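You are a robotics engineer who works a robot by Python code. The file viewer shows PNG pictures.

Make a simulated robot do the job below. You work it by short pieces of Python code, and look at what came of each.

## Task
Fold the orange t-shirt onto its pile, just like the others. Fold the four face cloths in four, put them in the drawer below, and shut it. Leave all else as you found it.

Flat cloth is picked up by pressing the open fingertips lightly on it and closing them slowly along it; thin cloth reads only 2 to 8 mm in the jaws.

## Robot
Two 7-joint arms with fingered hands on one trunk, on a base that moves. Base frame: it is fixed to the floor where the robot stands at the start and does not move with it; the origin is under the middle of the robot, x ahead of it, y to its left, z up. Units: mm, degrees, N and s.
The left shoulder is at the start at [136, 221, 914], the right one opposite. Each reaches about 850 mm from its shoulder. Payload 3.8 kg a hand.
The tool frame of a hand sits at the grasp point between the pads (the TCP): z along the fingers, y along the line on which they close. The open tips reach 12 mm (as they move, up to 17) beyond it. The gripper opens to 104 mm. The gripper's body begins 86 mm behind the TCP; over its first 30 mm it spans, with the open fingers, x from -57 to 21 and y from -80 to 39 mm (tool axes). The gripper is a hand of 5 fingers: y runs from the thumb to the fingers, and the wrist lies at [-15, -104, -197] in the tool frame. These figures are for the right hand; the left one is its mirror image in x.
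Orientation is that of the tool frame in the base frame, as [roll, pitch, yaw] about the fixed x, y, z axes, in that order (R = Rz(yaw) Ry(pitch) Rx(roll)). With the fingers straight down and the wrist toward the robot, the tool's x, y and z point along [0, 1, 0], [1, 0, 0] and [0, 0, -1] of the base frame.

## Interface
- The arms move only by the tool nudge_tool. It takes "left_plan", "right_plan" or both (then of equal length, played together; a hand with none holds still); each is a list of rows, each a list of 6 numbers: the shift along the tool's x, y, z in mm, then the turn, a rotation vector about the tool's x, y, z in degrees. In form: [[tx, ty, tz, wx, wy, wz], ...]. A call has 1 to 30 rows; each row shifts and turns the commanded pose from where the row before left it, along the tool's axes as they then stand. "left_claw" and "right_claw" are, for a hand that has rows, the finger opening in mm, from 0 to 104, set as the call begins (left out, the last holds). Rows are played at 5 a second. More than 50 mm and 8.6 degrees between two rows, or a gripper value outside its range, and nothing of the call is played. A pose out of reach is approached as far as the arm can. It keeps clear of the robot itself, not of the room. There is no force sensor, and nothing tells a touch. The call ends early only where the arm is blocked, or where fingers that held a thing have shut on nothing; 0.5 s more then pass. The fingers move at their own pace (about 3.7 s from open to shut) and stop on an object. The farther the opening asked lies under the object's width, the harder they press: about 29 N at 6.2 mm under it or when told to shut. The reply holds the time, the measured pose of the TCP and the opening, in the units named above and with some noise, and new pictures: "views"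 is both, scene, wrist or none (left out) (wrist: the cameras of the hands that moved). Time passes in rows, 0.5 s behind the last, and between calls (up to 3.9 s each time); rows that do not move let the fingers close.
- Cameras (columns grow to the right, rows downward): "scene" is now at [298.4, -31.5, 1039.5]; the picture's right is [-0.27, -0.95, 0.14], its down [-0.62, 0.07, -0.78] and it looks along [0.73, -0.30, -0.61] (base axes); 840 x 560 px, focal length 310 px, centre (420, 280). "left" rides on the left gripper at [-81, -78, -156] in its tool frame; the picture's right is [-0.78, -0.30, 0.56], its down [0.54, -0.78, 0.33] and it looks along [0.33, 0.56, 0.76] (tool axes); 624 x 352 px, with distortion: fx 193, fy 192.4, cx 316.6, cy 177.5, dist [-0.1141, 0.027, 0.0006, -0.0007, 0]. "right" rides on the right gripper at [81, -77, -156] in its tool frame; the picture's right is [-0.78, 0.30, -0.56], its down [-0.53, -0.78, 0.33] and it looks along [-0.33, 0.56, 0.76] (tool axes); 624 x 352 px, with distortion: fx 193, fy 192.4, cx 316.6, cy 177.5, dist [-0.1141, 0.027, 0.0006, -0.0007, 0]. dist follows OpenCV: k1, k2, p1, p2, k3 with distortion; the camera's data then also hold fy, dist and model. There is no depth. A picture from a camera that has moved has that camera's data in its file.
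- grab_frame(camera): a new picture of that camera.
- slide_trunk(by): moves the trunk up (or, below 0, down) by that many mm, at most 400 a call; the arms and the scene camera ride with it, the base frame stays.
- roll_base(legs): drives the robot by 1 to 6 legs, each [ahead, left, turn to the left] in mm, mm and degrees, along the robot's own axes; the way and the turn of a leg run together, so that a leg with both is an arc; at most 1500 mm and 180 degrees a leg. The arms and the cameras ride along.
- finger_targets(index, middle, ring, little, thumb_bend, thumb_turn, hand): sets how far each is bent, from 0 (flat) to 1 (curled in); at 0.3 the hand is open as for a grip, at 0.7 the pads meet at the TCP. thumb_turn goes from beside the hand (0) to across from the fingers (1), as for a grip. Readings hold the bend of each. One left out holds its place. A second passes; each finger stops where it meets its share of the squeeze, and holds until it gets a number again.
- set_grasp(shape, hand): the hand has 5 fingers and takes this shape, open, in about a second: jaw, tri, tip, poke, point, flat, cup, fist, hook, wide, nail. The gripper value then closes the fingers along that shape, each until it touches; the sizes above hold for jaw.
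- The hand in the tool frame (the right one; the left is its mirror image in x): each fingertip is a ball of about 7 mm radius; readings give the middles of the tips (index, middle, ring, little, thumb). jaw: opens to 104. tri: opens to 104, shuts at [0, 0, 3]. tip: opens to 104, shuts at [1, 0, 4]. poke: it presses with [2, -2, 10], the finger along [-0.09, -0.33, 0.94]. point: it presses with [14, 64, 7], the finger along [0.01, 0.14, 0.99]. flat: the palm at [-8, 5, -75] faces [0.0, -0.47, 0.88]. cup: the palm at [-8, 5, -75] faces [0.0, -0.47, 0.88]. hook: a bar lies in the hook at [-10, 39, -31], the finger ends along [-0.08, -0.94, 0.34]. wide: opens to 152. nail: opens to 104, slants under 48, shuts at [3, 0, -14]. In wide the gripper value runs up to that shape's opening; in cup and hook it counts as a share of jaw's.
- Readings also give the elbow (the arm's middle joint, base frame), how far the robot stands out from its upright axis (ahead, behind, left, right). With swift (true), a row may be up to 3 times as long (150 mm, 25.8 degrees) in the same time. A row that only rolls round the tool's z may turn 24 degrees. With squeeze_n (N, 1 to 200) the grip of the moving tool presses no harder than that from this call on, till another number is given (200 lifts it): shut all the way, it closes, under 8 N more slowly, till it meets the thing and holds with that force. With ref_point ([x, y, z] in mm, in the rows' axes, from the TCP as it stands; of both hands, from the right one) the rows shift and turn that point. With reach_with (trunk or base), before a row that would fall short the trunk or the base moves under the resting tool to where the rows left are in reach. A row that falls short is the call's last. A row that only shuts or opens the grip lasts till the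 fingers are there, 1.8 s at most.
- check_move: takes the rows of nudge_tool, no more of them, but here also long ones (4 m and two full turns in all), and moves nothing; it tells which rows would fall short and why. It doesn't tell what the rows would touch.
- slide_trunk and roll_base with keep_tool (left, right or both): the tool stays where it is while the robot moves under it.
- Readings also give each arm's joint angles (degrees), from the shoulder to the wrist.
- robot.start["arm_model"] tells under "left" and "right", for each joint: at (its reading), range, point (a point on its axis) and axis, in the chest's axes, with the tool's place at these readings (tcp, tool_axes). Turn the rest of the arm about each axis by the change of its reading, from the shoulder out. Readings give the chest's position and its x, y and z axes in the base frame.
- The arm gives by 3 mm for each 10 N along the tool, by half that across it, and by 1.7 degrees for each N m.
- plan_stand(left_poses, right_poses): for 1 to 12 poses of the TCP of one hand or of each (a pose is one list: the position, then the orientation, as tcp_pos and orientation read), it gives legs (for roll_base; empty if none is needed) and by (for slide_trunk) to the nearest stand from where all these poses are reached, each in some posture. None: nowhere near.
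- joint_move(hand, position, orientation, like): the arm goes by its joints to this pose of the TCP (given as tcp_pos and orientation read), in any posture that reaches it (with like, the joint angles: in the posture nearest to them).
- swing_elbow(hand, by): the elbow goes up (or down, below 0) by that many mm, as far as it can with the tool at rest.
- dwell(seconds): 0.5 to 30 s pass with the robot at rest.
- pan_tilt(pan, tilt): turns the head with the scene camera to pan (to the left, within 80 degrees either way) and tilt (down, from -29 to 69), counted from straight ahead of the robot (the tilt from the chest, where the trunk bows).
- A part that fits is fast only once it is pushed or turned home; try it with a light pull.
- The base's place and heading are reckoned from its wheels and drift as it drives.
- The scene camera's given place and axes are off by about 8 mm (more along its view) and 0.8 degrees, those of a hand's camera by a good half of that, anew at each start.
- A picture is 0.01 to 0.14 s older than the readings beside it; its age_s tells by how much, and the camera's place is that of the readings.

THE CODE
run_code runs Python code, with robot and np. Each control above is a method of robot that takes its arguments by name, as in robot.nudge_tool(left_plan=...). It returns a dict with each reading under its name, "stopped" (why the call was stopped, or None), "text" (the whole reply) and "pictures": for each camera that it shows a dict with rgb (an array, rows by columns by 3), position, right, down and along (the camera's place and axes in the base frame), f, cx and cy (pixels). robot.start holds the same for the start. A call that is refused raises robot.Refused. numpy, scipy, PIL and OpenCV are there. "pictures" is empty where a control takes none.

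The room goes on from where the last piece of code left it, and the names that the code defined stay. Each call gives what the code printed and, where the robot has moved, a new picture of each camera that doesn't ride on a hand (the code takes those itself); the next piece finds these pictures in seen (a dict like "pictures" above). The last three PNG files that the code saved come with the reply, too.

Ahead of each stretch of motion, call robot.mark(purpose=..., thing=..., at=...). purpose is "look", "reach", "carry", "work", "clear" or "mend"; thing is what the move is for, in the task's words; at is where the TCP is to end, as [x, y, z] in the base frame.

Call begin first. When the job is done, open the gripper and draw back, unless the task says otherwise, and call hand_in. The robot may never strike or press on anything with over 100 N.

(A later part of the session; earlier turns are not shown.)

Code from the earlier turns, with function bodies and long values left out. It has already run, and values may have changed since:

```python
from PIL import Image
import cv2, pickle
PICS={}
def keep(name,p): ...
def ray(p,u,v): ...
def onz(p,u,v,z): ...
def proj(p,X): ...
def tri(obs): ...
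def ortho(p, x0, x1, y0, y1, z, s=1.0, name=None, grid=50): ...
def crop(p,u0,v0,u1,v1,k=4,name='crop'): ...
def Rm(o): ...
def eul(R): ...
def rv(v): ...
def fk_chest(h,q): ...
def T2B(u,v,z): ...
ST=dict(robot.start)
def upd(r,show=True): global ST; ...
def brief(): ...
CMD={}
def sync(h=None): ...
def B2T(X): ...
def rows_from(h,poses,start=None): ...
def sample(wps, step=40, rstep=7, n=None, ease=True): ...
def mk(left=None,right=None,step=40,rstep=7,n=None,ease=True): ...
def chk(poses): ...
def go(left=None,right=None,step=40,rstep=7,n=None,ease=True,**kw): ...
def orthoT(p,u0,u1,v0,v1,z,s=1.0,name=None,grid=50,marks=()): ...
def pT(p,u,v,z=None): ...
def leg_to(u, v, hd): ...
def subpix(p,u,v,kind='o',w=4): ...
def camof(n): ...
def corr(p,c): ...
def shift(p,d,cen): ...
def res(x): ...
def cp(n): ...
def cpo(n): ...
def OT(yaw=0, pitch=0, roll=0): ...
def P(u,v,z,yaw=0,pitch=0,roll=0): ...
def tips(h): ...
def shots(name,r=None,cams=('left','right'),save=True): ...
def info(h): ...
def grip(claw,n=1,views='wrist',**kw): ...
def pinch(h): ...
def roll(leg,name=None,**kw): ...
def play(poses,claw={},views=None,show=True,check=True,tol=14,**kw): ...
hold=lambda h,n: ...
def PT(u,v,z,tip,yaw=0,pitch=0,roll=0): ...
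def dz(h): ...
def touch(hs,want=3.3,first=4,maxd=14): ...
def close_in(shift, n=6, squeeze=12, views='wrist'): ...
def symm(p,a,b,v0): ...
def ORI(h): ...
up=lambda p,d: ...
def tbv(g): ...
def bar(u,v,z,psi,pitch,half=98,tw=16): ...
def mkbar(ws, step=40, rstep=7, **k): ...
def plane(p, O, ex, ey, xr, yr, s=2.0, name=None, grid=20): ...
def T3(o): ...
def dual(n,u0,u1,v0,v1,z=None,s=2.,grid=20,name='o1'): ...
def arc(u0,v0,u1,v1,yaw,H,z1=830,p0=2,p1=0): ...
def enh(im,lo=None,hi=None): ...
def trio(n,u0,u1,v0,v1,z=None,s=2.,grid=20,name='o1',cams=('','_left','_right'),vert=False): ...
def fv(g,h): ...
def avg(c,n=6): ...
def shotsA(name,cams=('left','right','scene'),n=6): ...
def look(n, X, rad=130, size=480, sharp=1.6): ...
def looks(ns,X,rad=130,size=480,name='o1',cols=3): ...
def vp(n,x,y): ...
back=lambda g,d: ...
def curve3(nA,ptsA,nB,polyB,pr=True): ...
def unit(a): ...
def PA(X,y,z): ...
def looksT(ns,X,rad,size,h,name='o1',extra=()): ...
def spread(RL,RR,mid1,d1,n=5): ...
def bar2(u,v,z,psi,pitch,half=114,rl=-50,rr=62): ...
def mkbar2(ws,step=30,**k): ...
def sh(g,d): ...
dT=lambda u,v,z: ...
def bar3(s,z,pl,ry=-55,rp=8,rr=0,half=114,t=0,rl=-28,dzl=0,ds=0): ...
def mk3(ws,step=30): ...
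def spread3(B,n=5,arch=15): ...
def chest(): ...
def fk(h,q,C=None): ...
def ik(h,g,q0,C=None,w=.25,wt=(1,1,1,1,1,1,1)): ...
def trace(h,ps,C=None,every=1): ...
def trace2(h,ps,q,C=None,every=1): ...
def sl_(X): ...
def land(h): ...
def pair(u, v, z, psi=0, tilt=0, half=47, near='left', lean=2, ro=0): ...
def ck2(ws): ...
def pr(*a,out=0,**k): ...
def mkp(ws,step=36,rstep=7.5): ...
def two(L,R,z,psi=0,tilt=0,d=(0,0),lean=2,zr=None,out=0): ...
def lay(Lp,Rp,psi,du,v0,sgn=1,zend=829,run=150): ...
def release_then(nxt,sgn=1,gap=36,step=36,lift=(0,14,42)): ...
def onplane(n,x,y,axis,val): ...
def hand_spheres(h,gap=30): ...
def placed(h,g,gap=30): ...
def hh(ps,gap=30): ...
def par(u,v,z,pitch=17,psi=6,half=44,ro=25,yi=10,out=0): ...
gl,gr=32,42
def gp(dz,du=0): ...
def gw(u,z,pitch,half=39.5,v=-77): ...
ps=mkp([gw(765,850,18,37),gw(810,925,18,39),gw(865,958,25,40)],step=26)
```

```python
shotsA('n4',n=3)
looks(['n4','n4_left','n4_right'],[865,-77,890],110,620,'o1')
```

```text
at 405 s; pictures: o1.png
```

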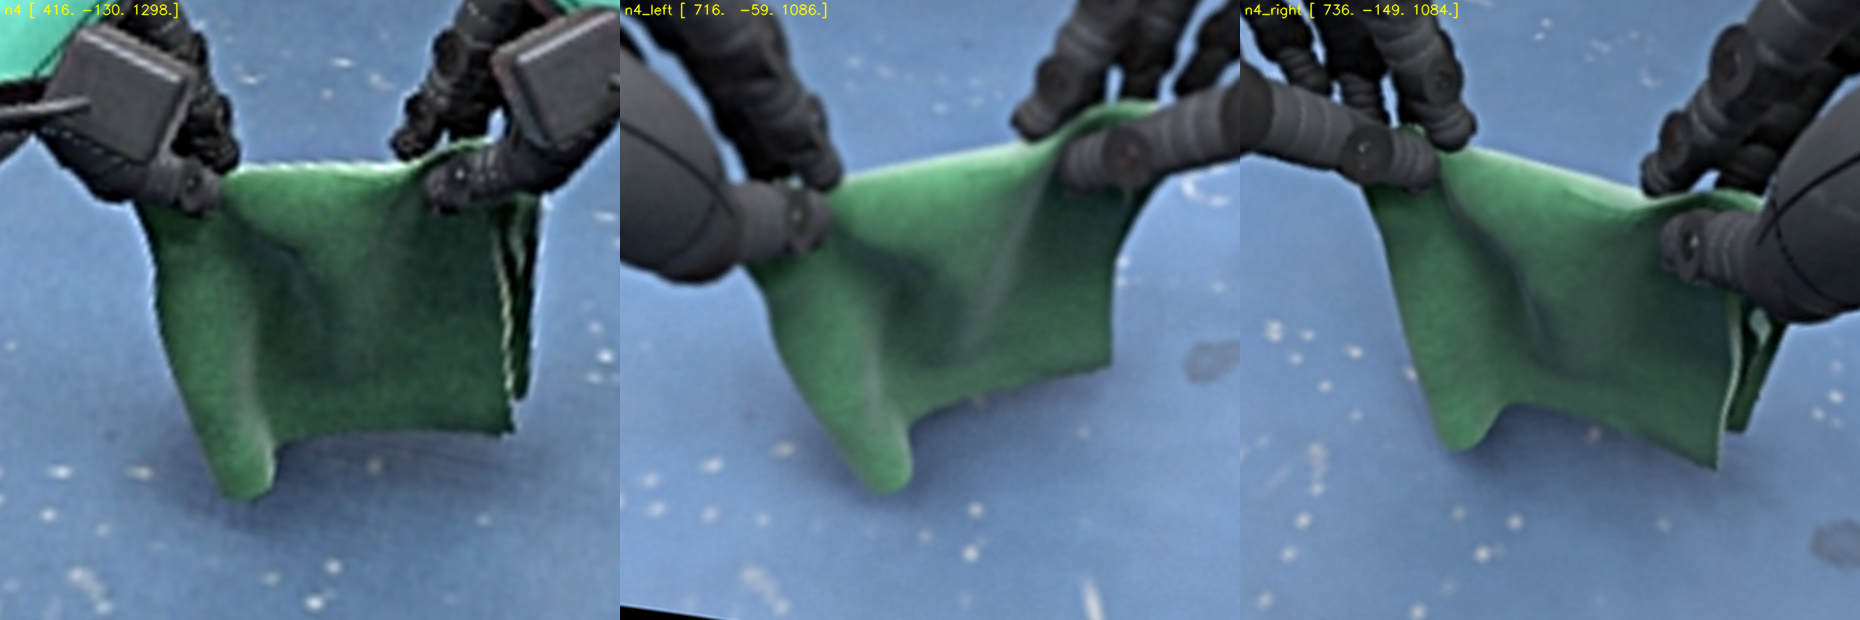

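```python
def gw2(u,z,pitch,half=40,v=-79,yl=-18,rl=-12,yr=16,rr=30):
    return {'left':P(u-5.5,v+half,z,yl,pitch,rl),'right':P(u+5.5,v-half,z,yr,pitch,rr)}
ps=mkp([gw2(870,952,45)],step=26);print(hh(ps,0))
r=play(ps)
print(pinch('left'),pinch('right'))
```

```text
[42, 48, 48, 48, 48]
left T [865.2 -42.9 953.4] err [ 1.1 -3.8  1.4] rot 0.3 gap 0.0 q [ 50.  56. -62. 114. -15. -26.  88.] elb [ 469.  322. 1040.] t 407.8
right T [ 876.1 -121.1  952.5] err [ 0.9 -2.   0.5] rot 0.1 gap 0.0 q [ 42.  34. -49.  99.  28. -12.  41.] elb [ 474. -492.  968.] t 407.8
[14.3 19.5] [17.  20.6]
at 408 s; pictures: scene
```

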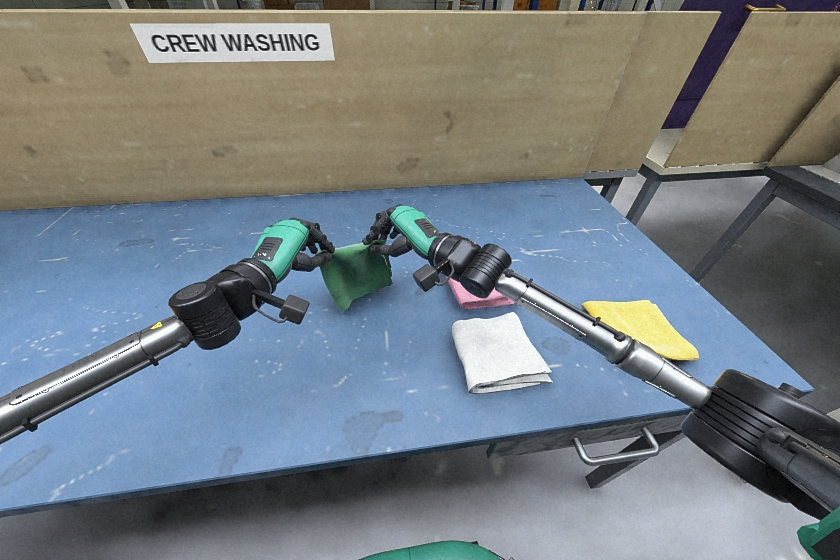

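```python
shotsA('n5',n=3)
looks(['n5','n5_left','n5_right'],[875,-77,885],110,620,'o1')
```

```text
at 408 s; pictures: o1.png
```

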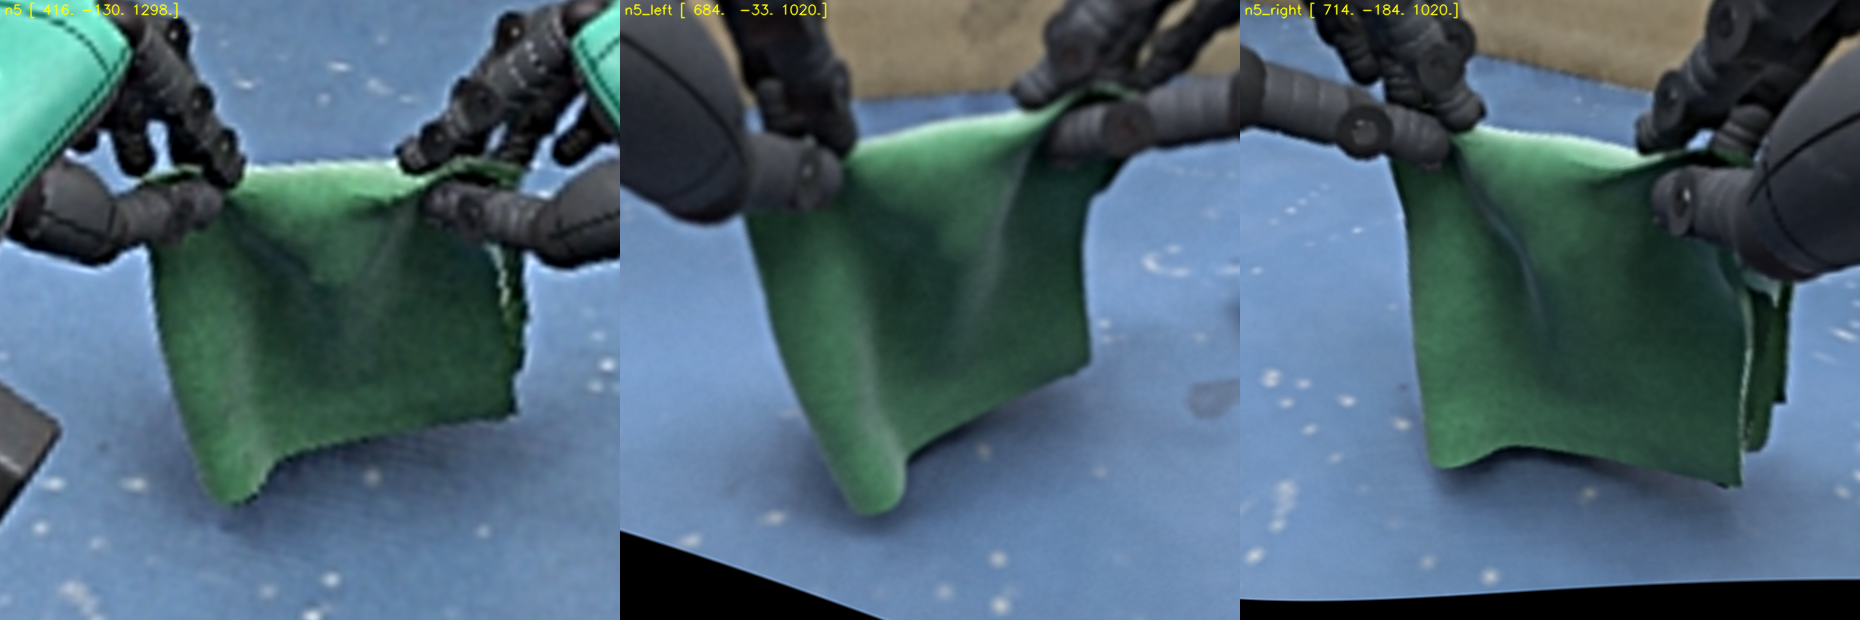

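```python
print('hem tip',T3([vp('n5',228,503),vp('n5_left',250,515),vp('n5_right',205,466)]))
print('right corner',T3([vp('n5',508,415),vp('n5_left',468,365),vp('n5_right',500,487)]))
curve3('n5',[(275,460),(330,443),(400,430)],'n5_right',[(215,467),(260,447),(330,450),(400,462),(500,487)])
print('top-left corner',T3([vp('n5',140,185),vp('n5_right',152,160)]))
```

```text
hem tip (array([843.3, -48.9, 816.6]), [2.1, 2.4, 0.9])
right corner (array([ 887.1, -151.7,  831.1]), [2.1, 4.0, 2.2])
(275, 460) (array([858.1, -66.1, 823.9]), [0.0, 0.0]) [264. 447.]
(330, 443) (array([857.7, -86.5, 835.8]), [0.0, 0.0]) [305. 449.]
(400, 430) (array([ 813. , -113.7,  891.4]), [0.0, 0.0]) [295. 449.]
top-left corner (array([868.2, -19.3, 934.8]), [5.0, 5.0])
at 408 s; pictures: none, as the robot has not moved
```

```python
def boxclr(h,ps,boxes,gap=30):
    o=[]
    for g in ps:
        A,ra=placed(h,g,gap);A=B2T(A);m=1e9
        for lo,hi in boxes:
            d=np.linalg.norm(np.maximum(np.maximum(np.array(lo)-A,A-np.array(hi)),0),axis=1)-ra;m=min(m,d.min())
        o.append(round(m))
    return o
WB=((625,-405,800),(775,-250,843));PB=((800,-425,800),(955,-276,843))
ws=[gw2(864,937,45,v=-84),gw2(838,926,45,v=-108),gw2(808,912,44,v=-124,rr=26),gw2(762,876,41,v=-126,rr=20,yl=-14,rl=-16),gw2(728,843,37,v=-122,rr=18,yr=12,yl=-12,rl=-18),gw2(715,831,35,v=-120,rr=18,yr=12,yl=-12,rl=-18)]
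ps=mkp(ws,step=20,rstep=6);print(hh(ps,0),boxclr('right',ps['right'],[WB,PB],0))
robot.mark(purpose='mend',thing='green face cloth',at=list(ws[-1]['right'][0]))
ps1={h:ps[h][:7] for h in ps};ps2={h:ps[h][7:] for h in ps}
r=play(ps1,show=False)
shotsA('n6',n=2)
looks(['n6','n6_left','n6_right'],[830,-115,860],110,620,'o1');print(B2T(CMD['right'][0]))
```

```text
[48, 48, 48, 48, 48, 48, 48, 48, 48, 48, 44, 41, 40] [97, 88, 83, 79, 77, 73, 68, 57, 47, 40, 37, 35, 35]
[ 792.85449511 -166.29963581  897.54885513]
at 410 s; pictures: scene, o1.png
```

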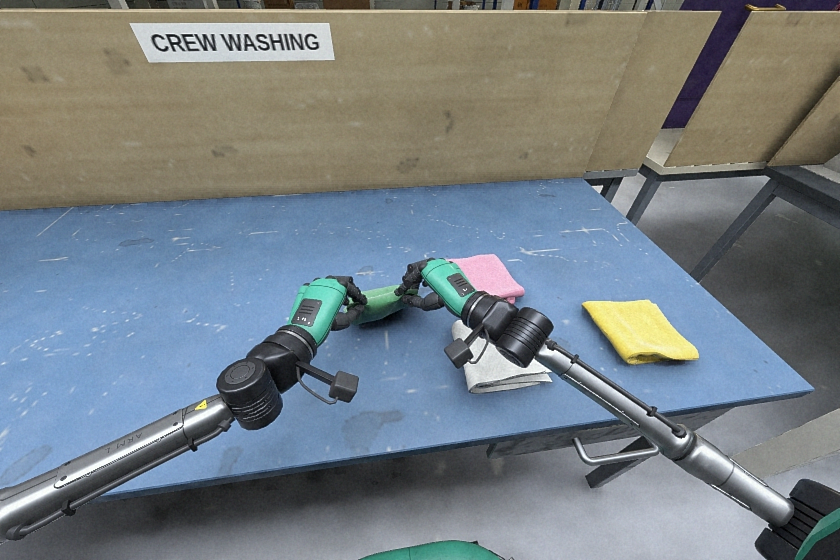

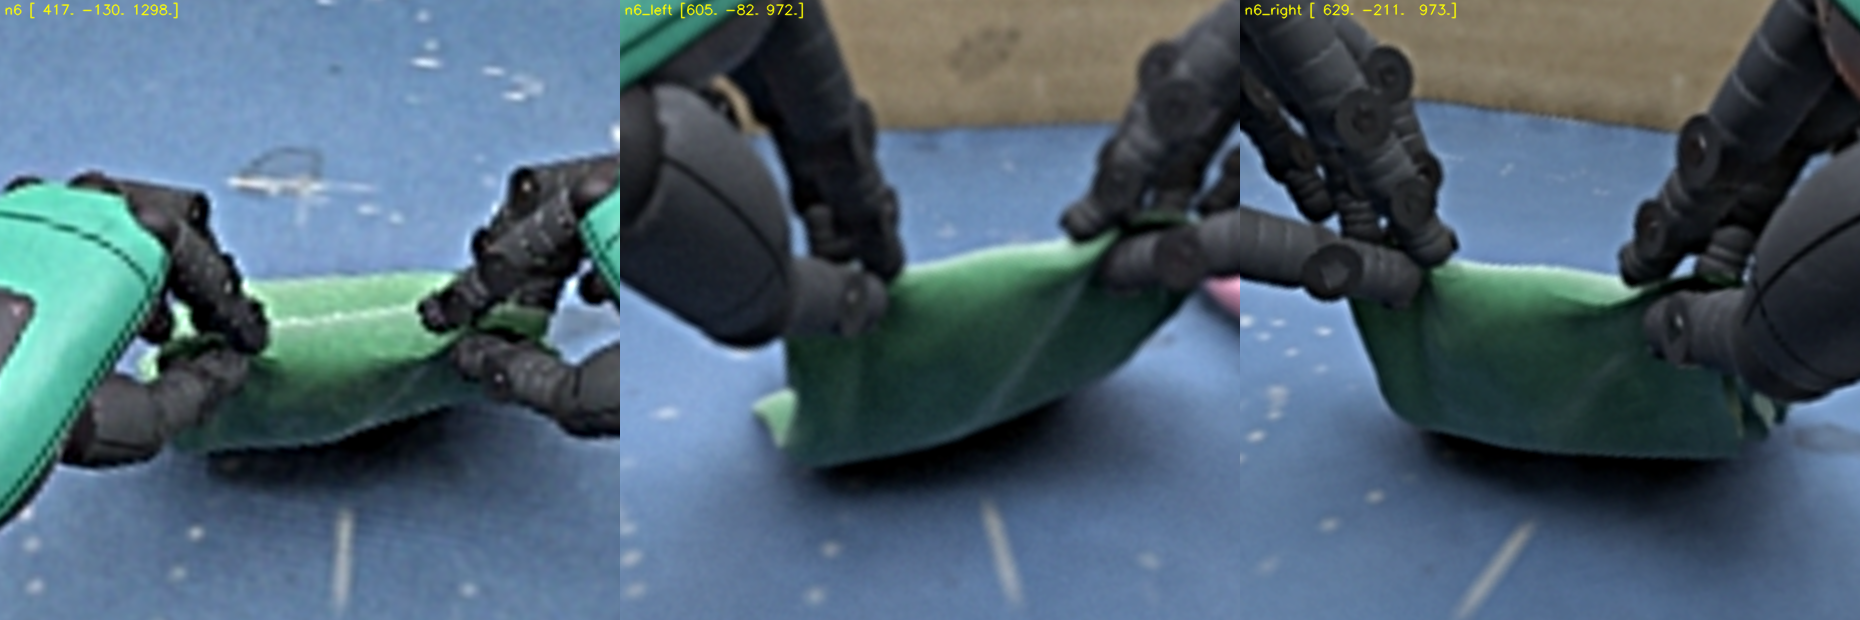

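```python
r=play(ps2,show=False)
print(pinch('left'),pinch('right'),tips('left')[:,2].round(),tips('right')[:,2].round())
robot.mark(purpose='clear',thing='green face cloth',at=list(T2B(660,-260,905)))
cur=dict(CMD);ps={h:[(cur[h][0]+dT(-7,0,6)*min(1,(i+1)/4),cur[h][1]) for i in range(5)] for h in cur}
for h in cur: CMD[h]=ps[h][-1]
more=mk(left=[(CMD['left'][0]+dT(-14,10,38),CMD['left'][1]),P(770,70,925,-20,22,-20)],right=[(CMD['right'][0]+dT(-14,-10,38),CMD['right'][1]),P(690,-260,915,10,38,12)],step=36);CMD.update(cur)
ps={h:ps[h]+more[h] for h in cur};print(min(hh(ps,36)),boxclr('right',ps['right'],[WB,PB],36))
r=play(ps,claw={'left':34,'right':38})
shotsA('n7',n=4)
looks(['n7','n7_left','n7_right'],[780,-118,820],110,620,'o1')
```

```text
[14.8 19.2] [17.4 20.7] [832. 829. 824. 832. 823.] [832. 829. 826. 831. 821.]
40 [39, 40, 41, 42, 42, 45, 53, 57, 55, 49, 45, 45, 46]
left T [771.1  67.3 925.4] err [ 1.4 -2.6  0.4] rot 0.4 gap 34.3 q [ 57.  84. -69. 123.  66. -15.  32.] elb [ 385.  385. 1137.] t 414.7
right T [ 691.4 -263.4  914.8] err [ 1.8 -3.2 -0.2] rot 0.5 gap 38.6 q [-21.  42.  -8. 144.   0. -30.  42.] elb [ 234. -534.  958.] t 414.7
at 415 s; pictures: scene, o1.png
```

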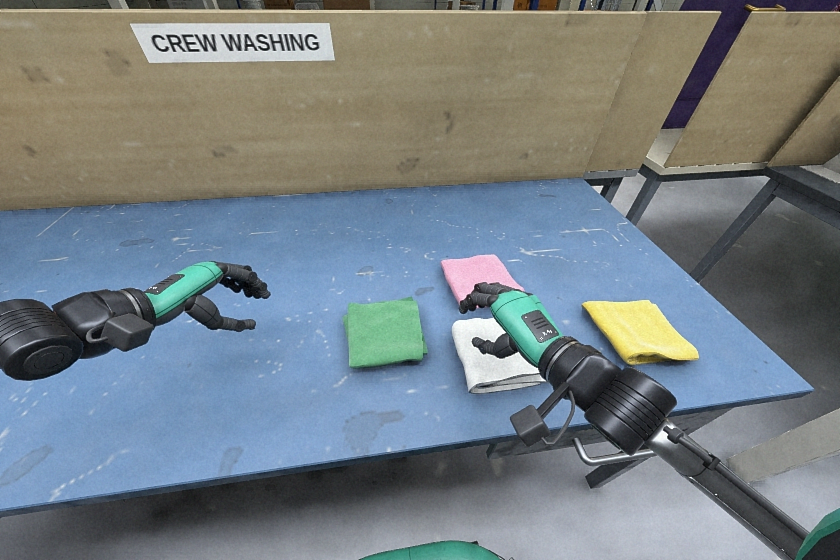

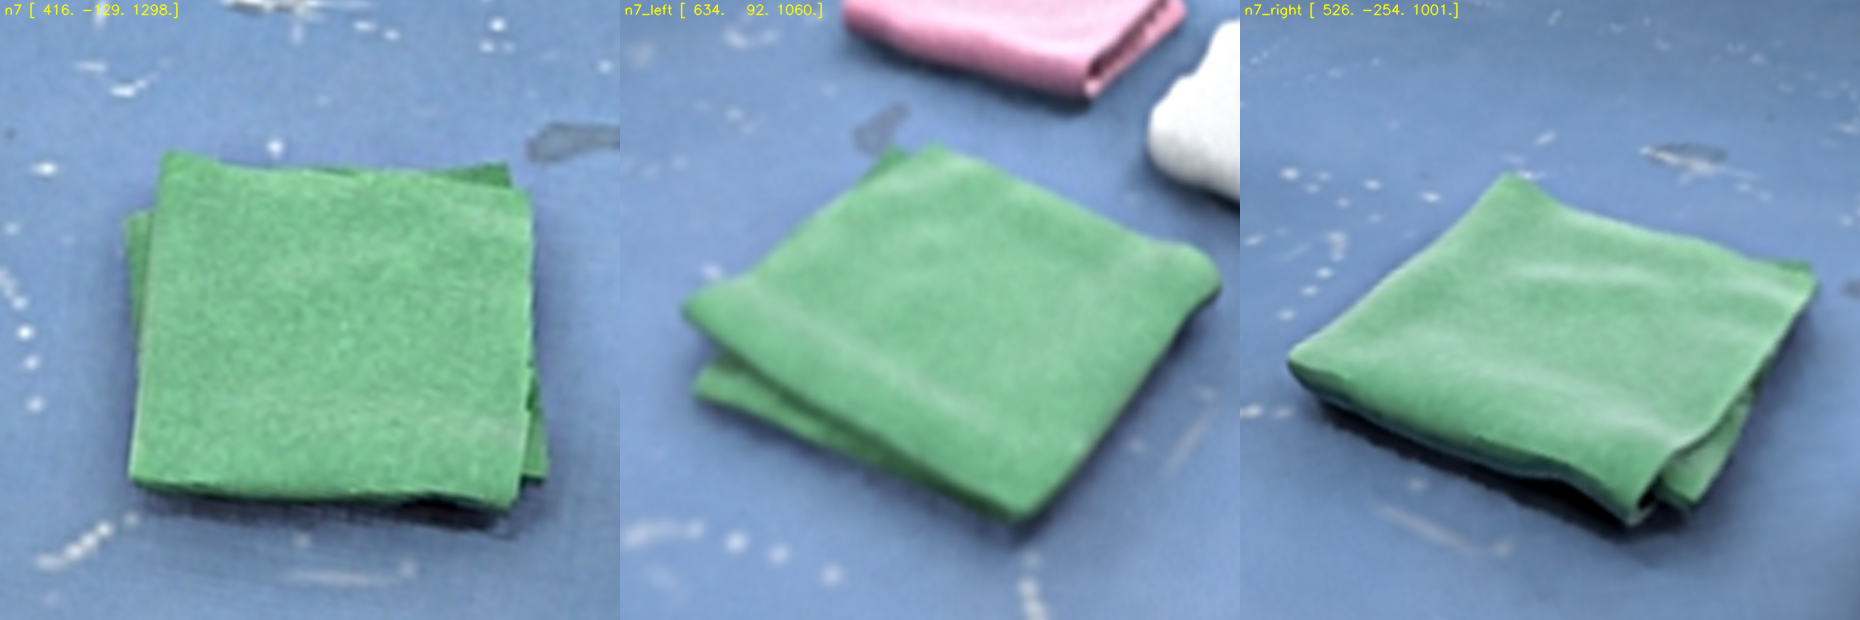

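```python
robot.mark(purpose='look',thing='drawer',at=list(CMD['right'][0]))
r=upd(robot.pan_tilt(pan=-52,tilt=52),False)
shotsA('d0',n=4)
ims=[look(n,[540,-521,687],120,620) for n in('n4','d0','m11')]
Image.fromarray(np.hstack(ims)).save('o1.png')
ims=[orthoT(cp(n),480,620,-640,-400,687,2.6,None,grid=20) for n in('n4','m11','m0')]
Image.fromarray(np.hstack(ims)).save('o2.png')
```

```text
at 416 s; pictures: scene, o1.png, o2.png
```

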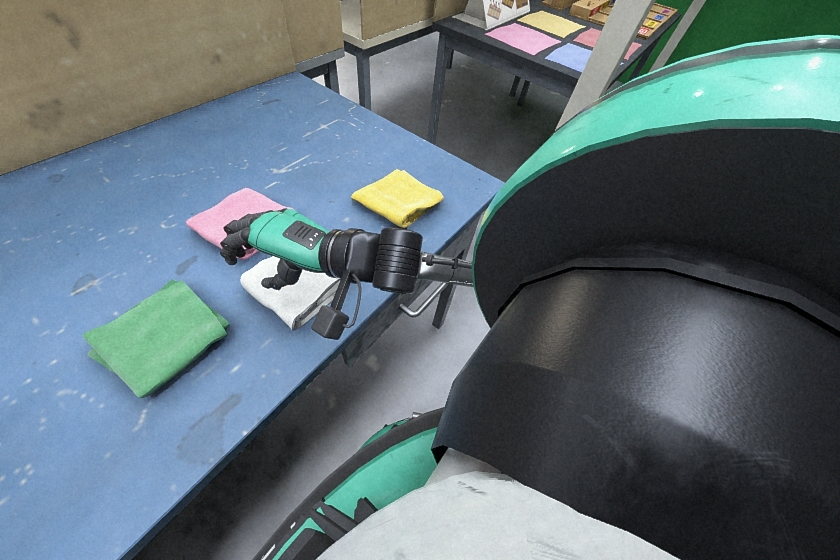

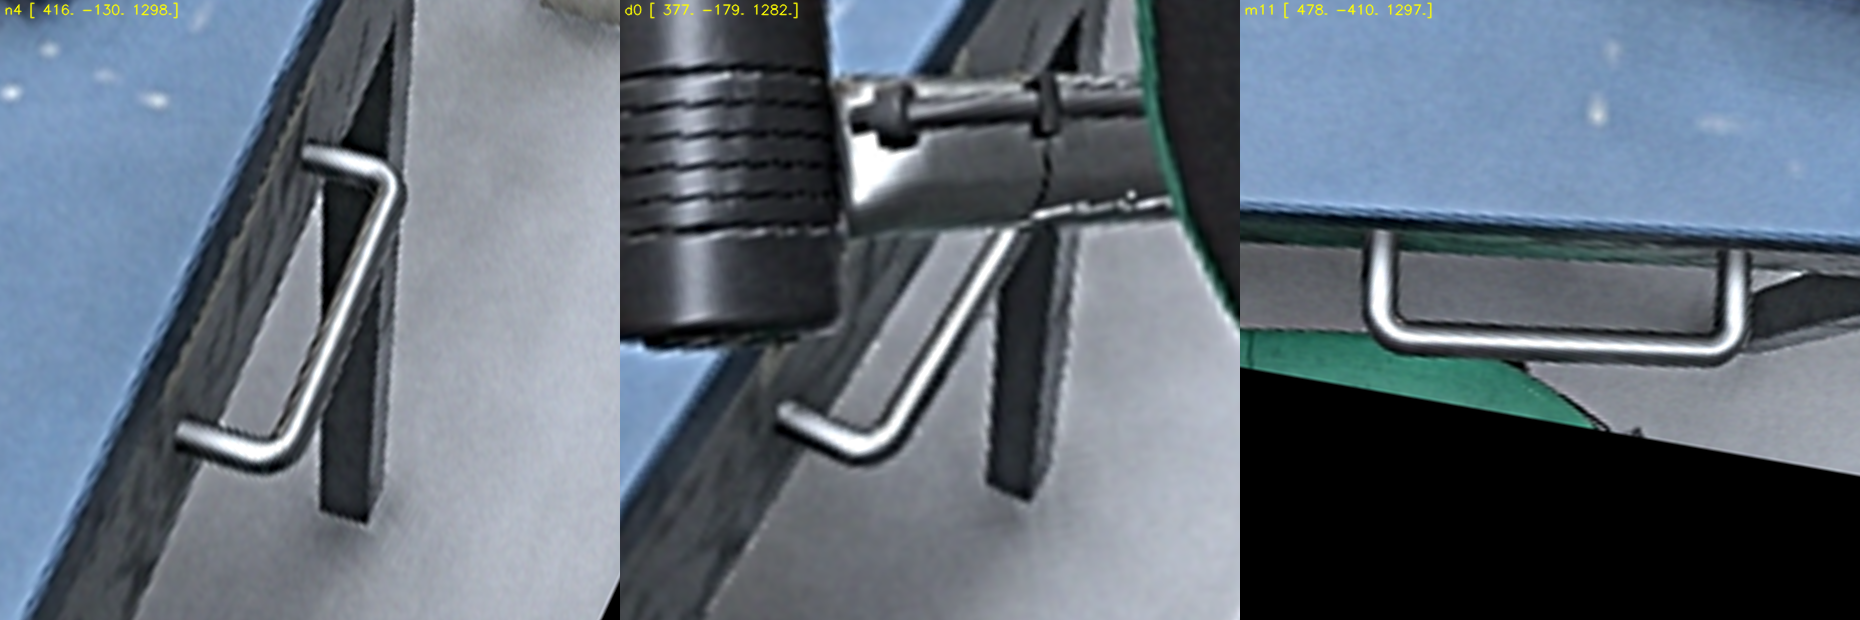

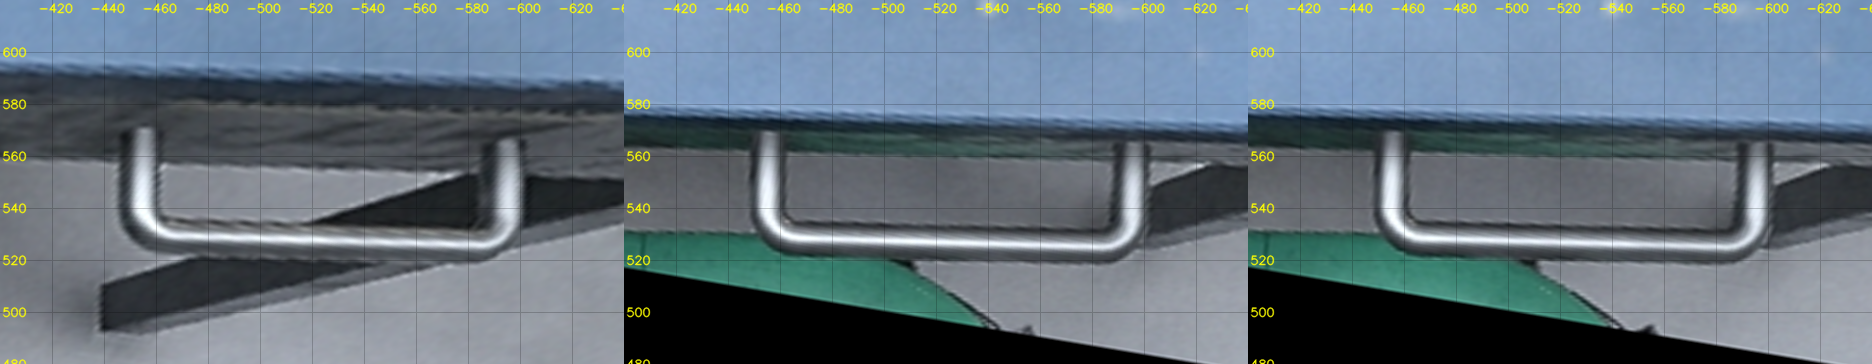

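```python
DY=-1.3;fw=np.array([np.cos(np.radians(DY)),np.sin(np.radians(DY)),0])
BAR=np.array([527.8,-509,687.])
def gb(pull=0,pitch=50,back_=0,bar=None):
    b=(BAR if bar is None else bar)-fw*pull;R_=OT(DY,pitch,0)
    return (T2B(*b)+R_@np.array([0,2,14-back_]),R_)
TABLE=((553,-840,770),(1340,900,803));YB=((620,-695,800),(780,-535,843));FACE=((568,-750,640),(590,-290,766))
wp=[P(625,-450,895,2,42,4),P(505,-505,825,DY,48,0),gb(back_=55)]
ps=mk(right=wp,step=42)
print(boxclr('right',ps['right'],[TABLE,WB,YB,FACE],34))
allp=mk(right=wp+[gb(),gb(150,45),gb(330,30)],step=45)
trace('right',allp['right'],every=2)
print(boxclr('right',[gb(back_=20),gb()],[TABLE,FACE],30))
```

```text
[46, 45, 42, 38, 36, 47, 58, 43, 40, 43, 28, 27, 33, 40]
1 [ 687. -281.  915.] [-25.  42.  -3. 144.   0. -28.  43.] 1.3 elb [ 219. -537.  967.]
3 [ 670. -357.  911.] [-43.  42.  16. 144.   3. -17.  43.] 1.9 elb [ 166. -542. 1009.]
5 [ 642. -423.  902.] [-56.  36.  28. 143.   3.  -7.  43.] 0.0 elb [ 118. -520. 1039.]
7 [ 601. -469.  886.] [-64.  26.  32. 140.   1.   6.  41.] 0.0 elb [  78. -480. 1058.]
9 [ 525. -499.  850.] [-66.   7.  34. 132. -20.  27.  52.] 0.1 elb [  46. -387. 1058.]
11 [ 501. -507.  793.] [-60.   2.  31. 119. -21.  38.  45.] 0.0 elb [  57. -362. 1026.]
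13 [ 498. -508.  714.] [-48.   2.  28. 101. -21.  47.  39.] 0.0 elb [  89. -361.  979.]
15 [ 534. -509.  679.] [-40.   4.  26.  93. -23.  45.  37.] 0.0 elb [ 120. -372.  948.]
17 [ 455. -507.  679.] [-49.   1.  28.  94. -22.  52.  37.] 0.0 elb [  86. -358.  982.]
19 [ 367. -505.  678.] [-58.  -1.  30.  91. -21.  60.  36.] 0.0 elb [  62. -347. 1017.]
21 [ 292. -504.  677.] [-65.  -2.  32.  89. -21.  63.  36.] 0.0 elb [  45. -342. 1050.]
23 [ 224. -502.  676.] [-66.  -7.  38.  84. -29.  69.  40.] 0.0 elb [  43. -321. 1058.]
24 [ 207. -502.  676.] [-66.  -8.  40.  83. -31.  71.  41.] 0.0 elb [  43. -317. 1058.]
[18, 3]
at 416 s; pictures: none, as the robot has not moved
```

```python
wp=[P(650,-440,895,14,38,10),P(520,-520,830,6,42,4),gb(pitch=46,back_=50)]
ps=mk(right=wp,step=42)
print(boxclr('right',ps['right'],[TABLE,WB,YB,FACE],34))
allp=mk(right=wp+[gb(pitch=46),gb(150,40),gb(330,28)],step=48);chk(allp)
robot.mark(purpose='reach',thing='drawer',at=list(gb(pitch=46)[0]))
r=play(ps,claw={'right':32})
shotsA('d1',n=3)
gt=gb(pitch=46);ft=[B2T(gt[0]+gt[1]@np.array(t)) for t in np.array(ST['right_fingertips'])[[0,1,2,4]]]
looksT(['d1','d1_right'],[527,-515,690],100,760,'right','o1',extra=[(529,-470,687),(528,-509,687),(527,-560,687)])
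```

```text
[46, 45, 41, 36, 35, 49, 54, 36, 32, 35, 17, 19, 27, 32]
every row is in reach
right fingertips at the last pose, as now bent (base frame): [[284.0, -471.0, 685.0], [286.0, -487.0, 685.0], [285.0, -504.0, 688.0], [283.0, -520.0, 699.0], [238.0, -481.0, 661.0]]
right T [ 504.2 -510.8  712.3] err [ 1.1 -2.3 -1.1] rot 0.3 gap 33.3 q [-48.   0.  30. 104. -30.  42.  46.] elb [  90. -354.  977.] t 419.7
at 420 s; pictures: scene, o1.png
```

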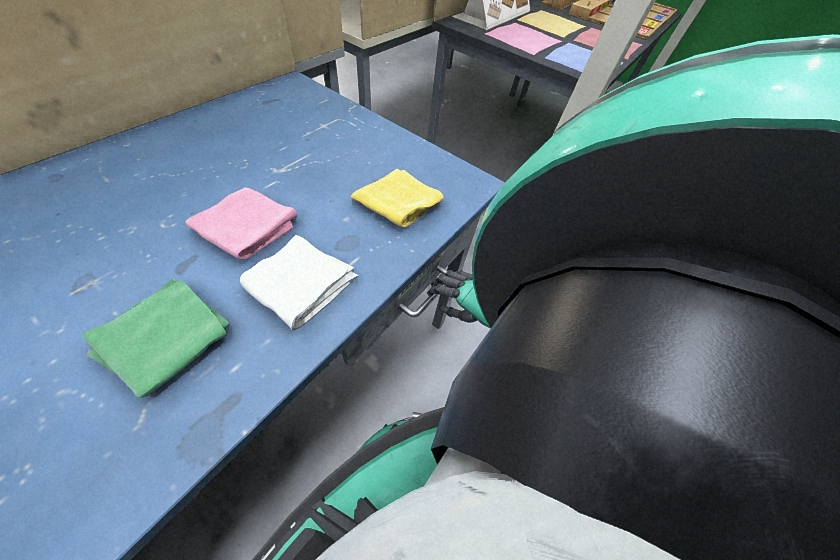

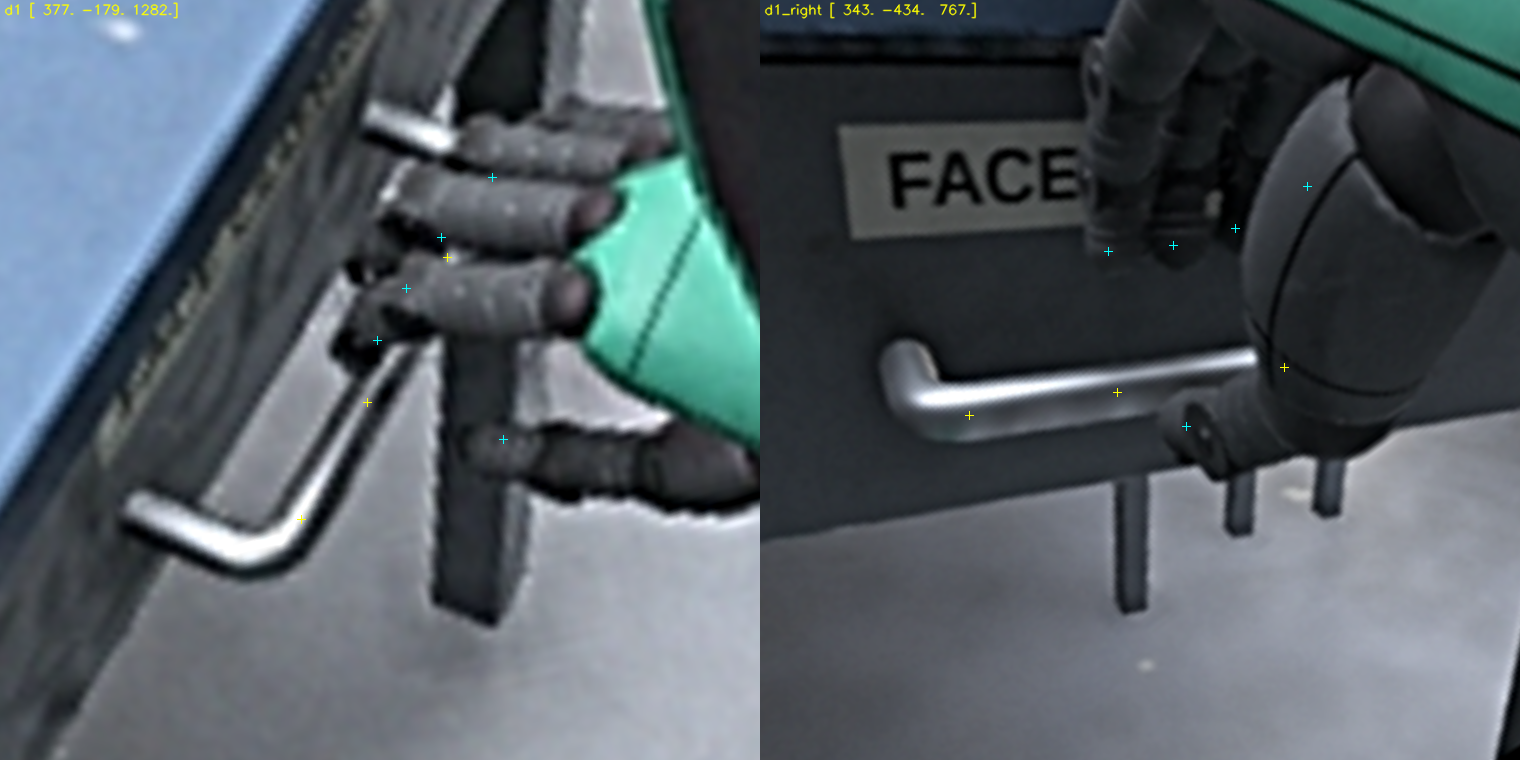

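```python
BAR=np.array([527.5,-507,688.5])
r=go(right=[gb(pitch=46)],step=16,show=False);info('right')
r=grip({'right':0},squeeze_n=30);info('right');print(pinch('right'))
shotsA('d2',n=1)
looksT(['d2','d2_right'],[527,-515,690],80,620,'right','o2')
robot.mark(purpose='work',thing='drawer',at=list(gb(200,36)[0]))
r=go(right=[gb(30,46)],step=10,show=False,check=False,tol=20);info('right');print(pinch('right'))
e=np.linalg.norm(np.array(ST['right_tcp_pos'])-CMD['right'][0])
shotsA('d3',n=1)
looksT(['d3','d3_right'],[510,-515,690],120,620,'right','o1')
```

```text
right cmd [ 539.  -507.3  680.2] err [-1.3 -3.2 -0.2] rot [-0.2  0.1  0.3] gap 32.9 tipz [  4.3   3.3   0.1 -12.1   3. ] tipy [ 22.9  20.4  23.8  26.5 -24. ] abs z [693.6 692.4 697.  707.3 660.6]
right cmd [ 539.  -507.3  680.2] err [ 0.8 -2.3 -3.4] rot [0.1 0.2 0.1] gap 2.0 tipz [  1.9   1.   -0.5 -11.3   1. ] tipy [ 3.5 -0.3  1.1  8.  -5.5] abs z [678.  675.9 677.8 690.3 672.2]
[10.5 11.1]
right cmd [ 509.  -506.6  680.2] err [ 8.6 -1.8 -3.6] rot [-0.1  0.6 -0.5] gap 0.0 tipz [  2.9   1.3  -0.4 -10.8   0.6] tipy [ 3.2 -0.9  0.2  9.6 -4.7] abs z [676.9 675.  677.  690.9 672.8]
[10.2 11.4]
at 425 s; pictures: scene, o2.png, o1.png
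```

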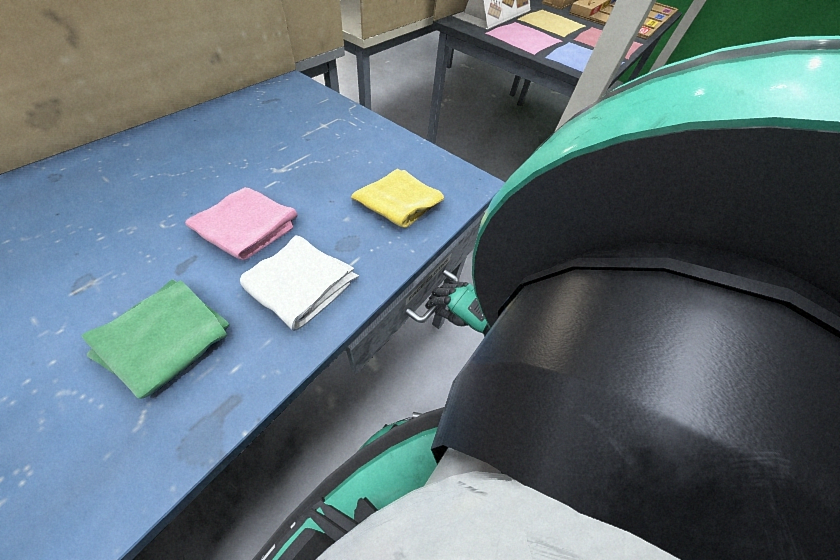

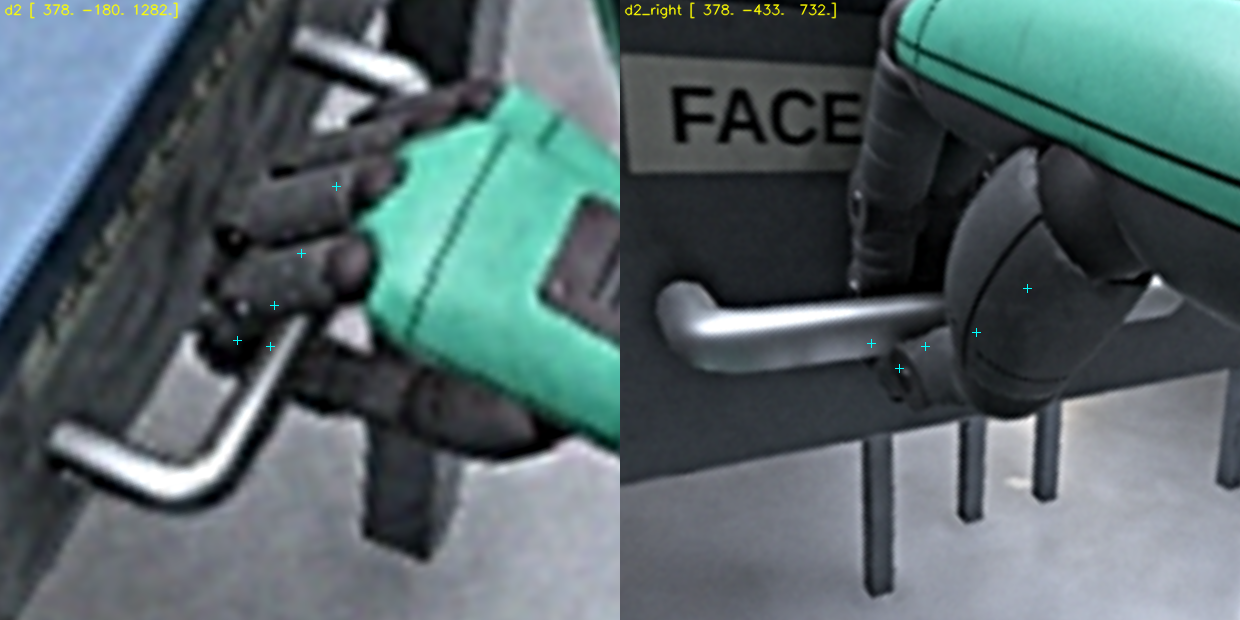

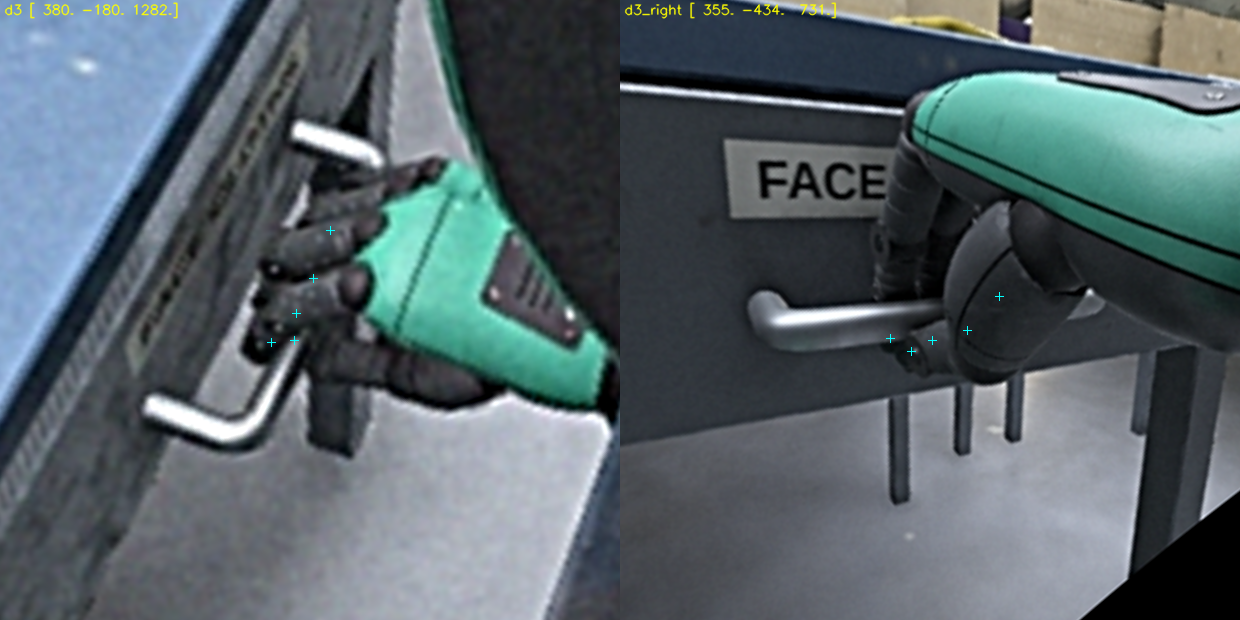

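```python
BAR=np.array([527.5,-507,686.5])
r=go(right=[gb(205,42)],step=24,show=False,tol=25);info('right');print(pinch('right'))
shotsA('d4',n=2)
Image.fromarray(np.hstack([cv2.resize(PICS['d4_'+c]['rgb'],None,fx=1.5,fy=1.5,interpolation=cv2.INTER_CUBIC) for c in('left','right')])).save('o3.png')
looks(['d4'],[480,-450,700],200,760,'o1',cols=1)
```

```text
right cmd [ 333.4 -502.6  677.4] err [ 9.3 -0.5 -1.5] rot [-0.5  0.7 -0.8] gap 0.0 tipz [  2.5   0.7  -0.4 -10.8   1.1] tipy [ 4.1 -2.3  0.2  9.6 -4. ] abs z [676.8 673.8 676.3 690.3 672.4]
[ 9.6 12.3]
at 427 s; pictures: scene, o3.png, o1.png
```

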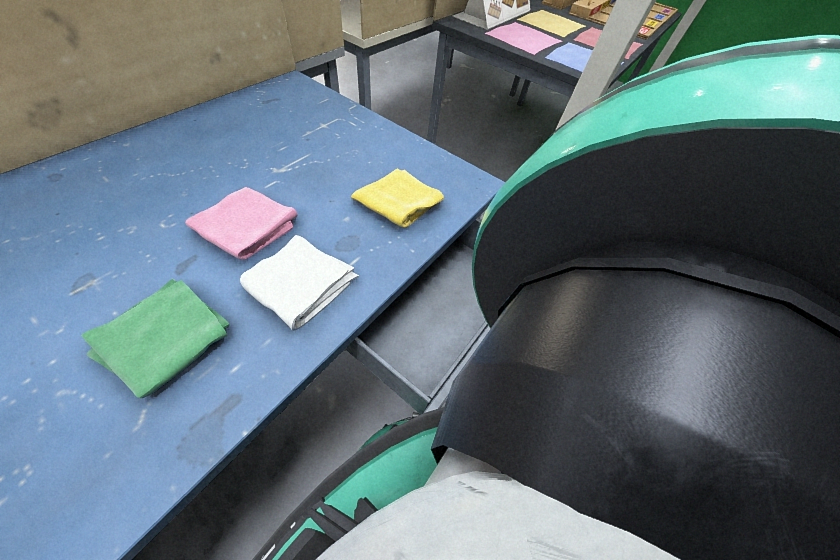

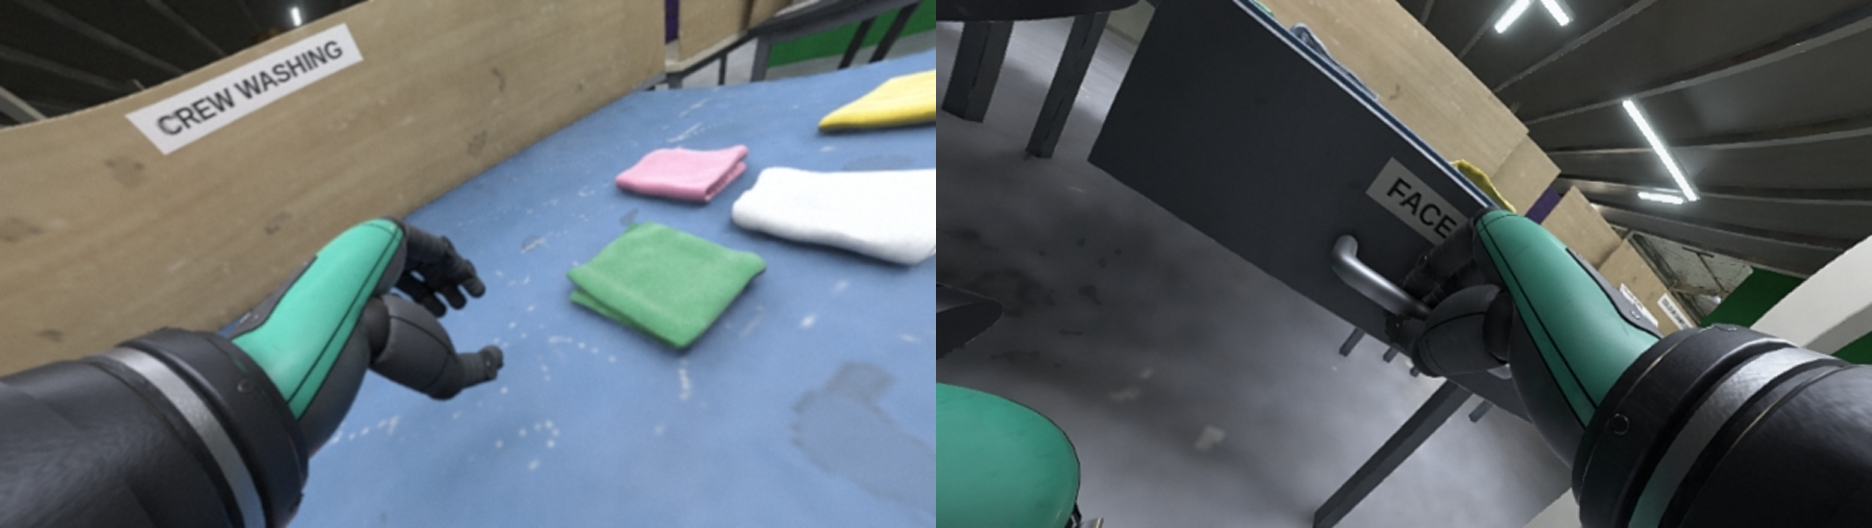

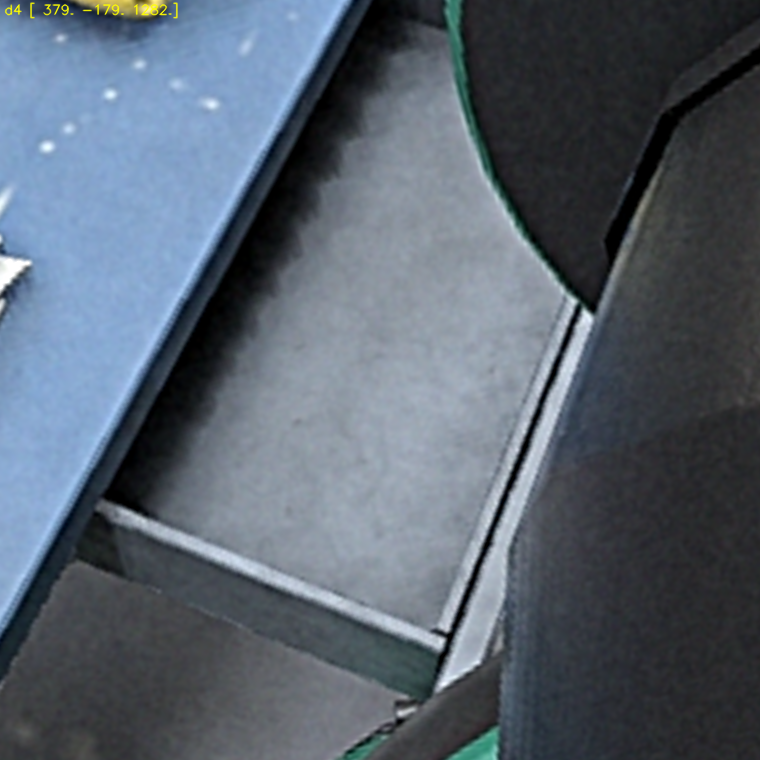

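```python
for v0 in(-298,-304,-310,-316):
    print(v0,'rim outer',onplane('d4',110,517,1,v0),onplane('d4',436,648,1,v0),'bottom',onplane('d4',80,562,1,v0),onplane('d4',390,702,1,v0))
for z in(745,755): print('rim z',z,'inner left',onplane('d4',120,503,2,z),onplane('d4',440,630,2,z),'inner front',onplane('d4',565,300,2,z),onplane('d4',440,622,2,z))
print('face top',onplane('d4',590,318,2,766),onplane('d4',445,690,2,766),onplane('d4',580,310,2,766))
for z in(655,665,675): print('floor right edge',z,onplane('d4',440,30,2,z),onplane('d4',400,18,2,z))
```

```text
-298 rim outer [ 535.3 -298.   827.2] [ 400.1 -298.   810.9] bottom [ 571.3 -298.   732.4] [ 417.9 -298.   682.4]
-304 rim outer [ 543.2 -304.   804.3] [ 401.1 -304.   787.1] bottom [ 581.  -304.   704.6] [ 419.8 -304.   652.1]
-310 rim outer [ 551.1 -310.   781.3] [ 402.2 -310.   763.3] bottom [ 590.7 -310.   676.8] [ 421.8 -310.   621.8]
-316 rim outer [ 559.  -316.   758.3] [ 403.3 -316.   739.5] bottom [ 600.4 -316.   649. ] [ 423.8 -316.   591.5]
rim z 745 inner left [ 562.3 -327.3  745. ] [ 404.  -322.8  745. ] inner front [ 400.6 -503.3  745. ] [ 405.2 -326.2  745. ]
rim z 755 inner left [ 558.9 -324.5  755. ] [ 403.5 -320.1  755. ] inner front [ 400.2 -497.3  755. ] [ 404.7 -323.4  755. ]
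face top [ 385.7 -485.3  766. ] [ 392.8 -294.1  766. ] [ 391.4 -487.8  766. ]
floor right edge 655 [ 540.4 -726.1  655. ] [ 568.7 -726.6  655. ]
floor right edge 665 [ 537.9 -717.4  665. ] [ 565.7 -717.8  665. ]
floor right edge 675 [ 535.3 -708.6  675. ] [ 562.7 -709.1  675. ]
at 427 s; pictures: none, as the robot has not moved
```

```python
def drawer_boxes(op):
    f=598-op
    return [((f-30,-750,640),(f-12,-290,767)),((f-12,-732,650),(f,-312,757)),((f,-322,650),(900,-312,757)),((f,-732,650),(900,-720,757))]
for pitch in(0,10,20,30):
    o=[]
    for d in range(50,160,10): o.append((d,boxclr('right',[P(598-280+d,-620,690,0,pitch,0)],drawer_boxes(280)[:2],36)[0]))
    print(pitch,o)
for v in(-425,-610,-625): print(v,boxclr('right',[P(430,v,690,0,20,0)],drawer_boxes(280)[2:],36))
```

```text
0 [(50, -10), (60, 0), (70, 10), (80, 19), (90, 28), (100, 38), (110, 47), (120, 57), (130, 67), (140, 77), (150, 86)]
10 [(50, -17), (60, -12), (70, -6), (80, 3), (90, 12), (100, 22), (110, 31), (120, 39), (130, 48), (140, 53), (150, 57)]
20 [(50, -19), (60, -19), (70, -19), (80, -11), (90, -4), (100, 2), (110, 11), (120, 18), (130, 20), (140, 24), (150, 26)]
30 [(50, -18), (60, -19), (70, -22), (80, -22), (90, -22), (100, -16), (110, -6), (120, -6), (130, -6), (140, -5), (150, -4)]
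-425 [33]
-610 [53]
-625 [38]
at 427 s; pictures: none, as the robot has not moved
```

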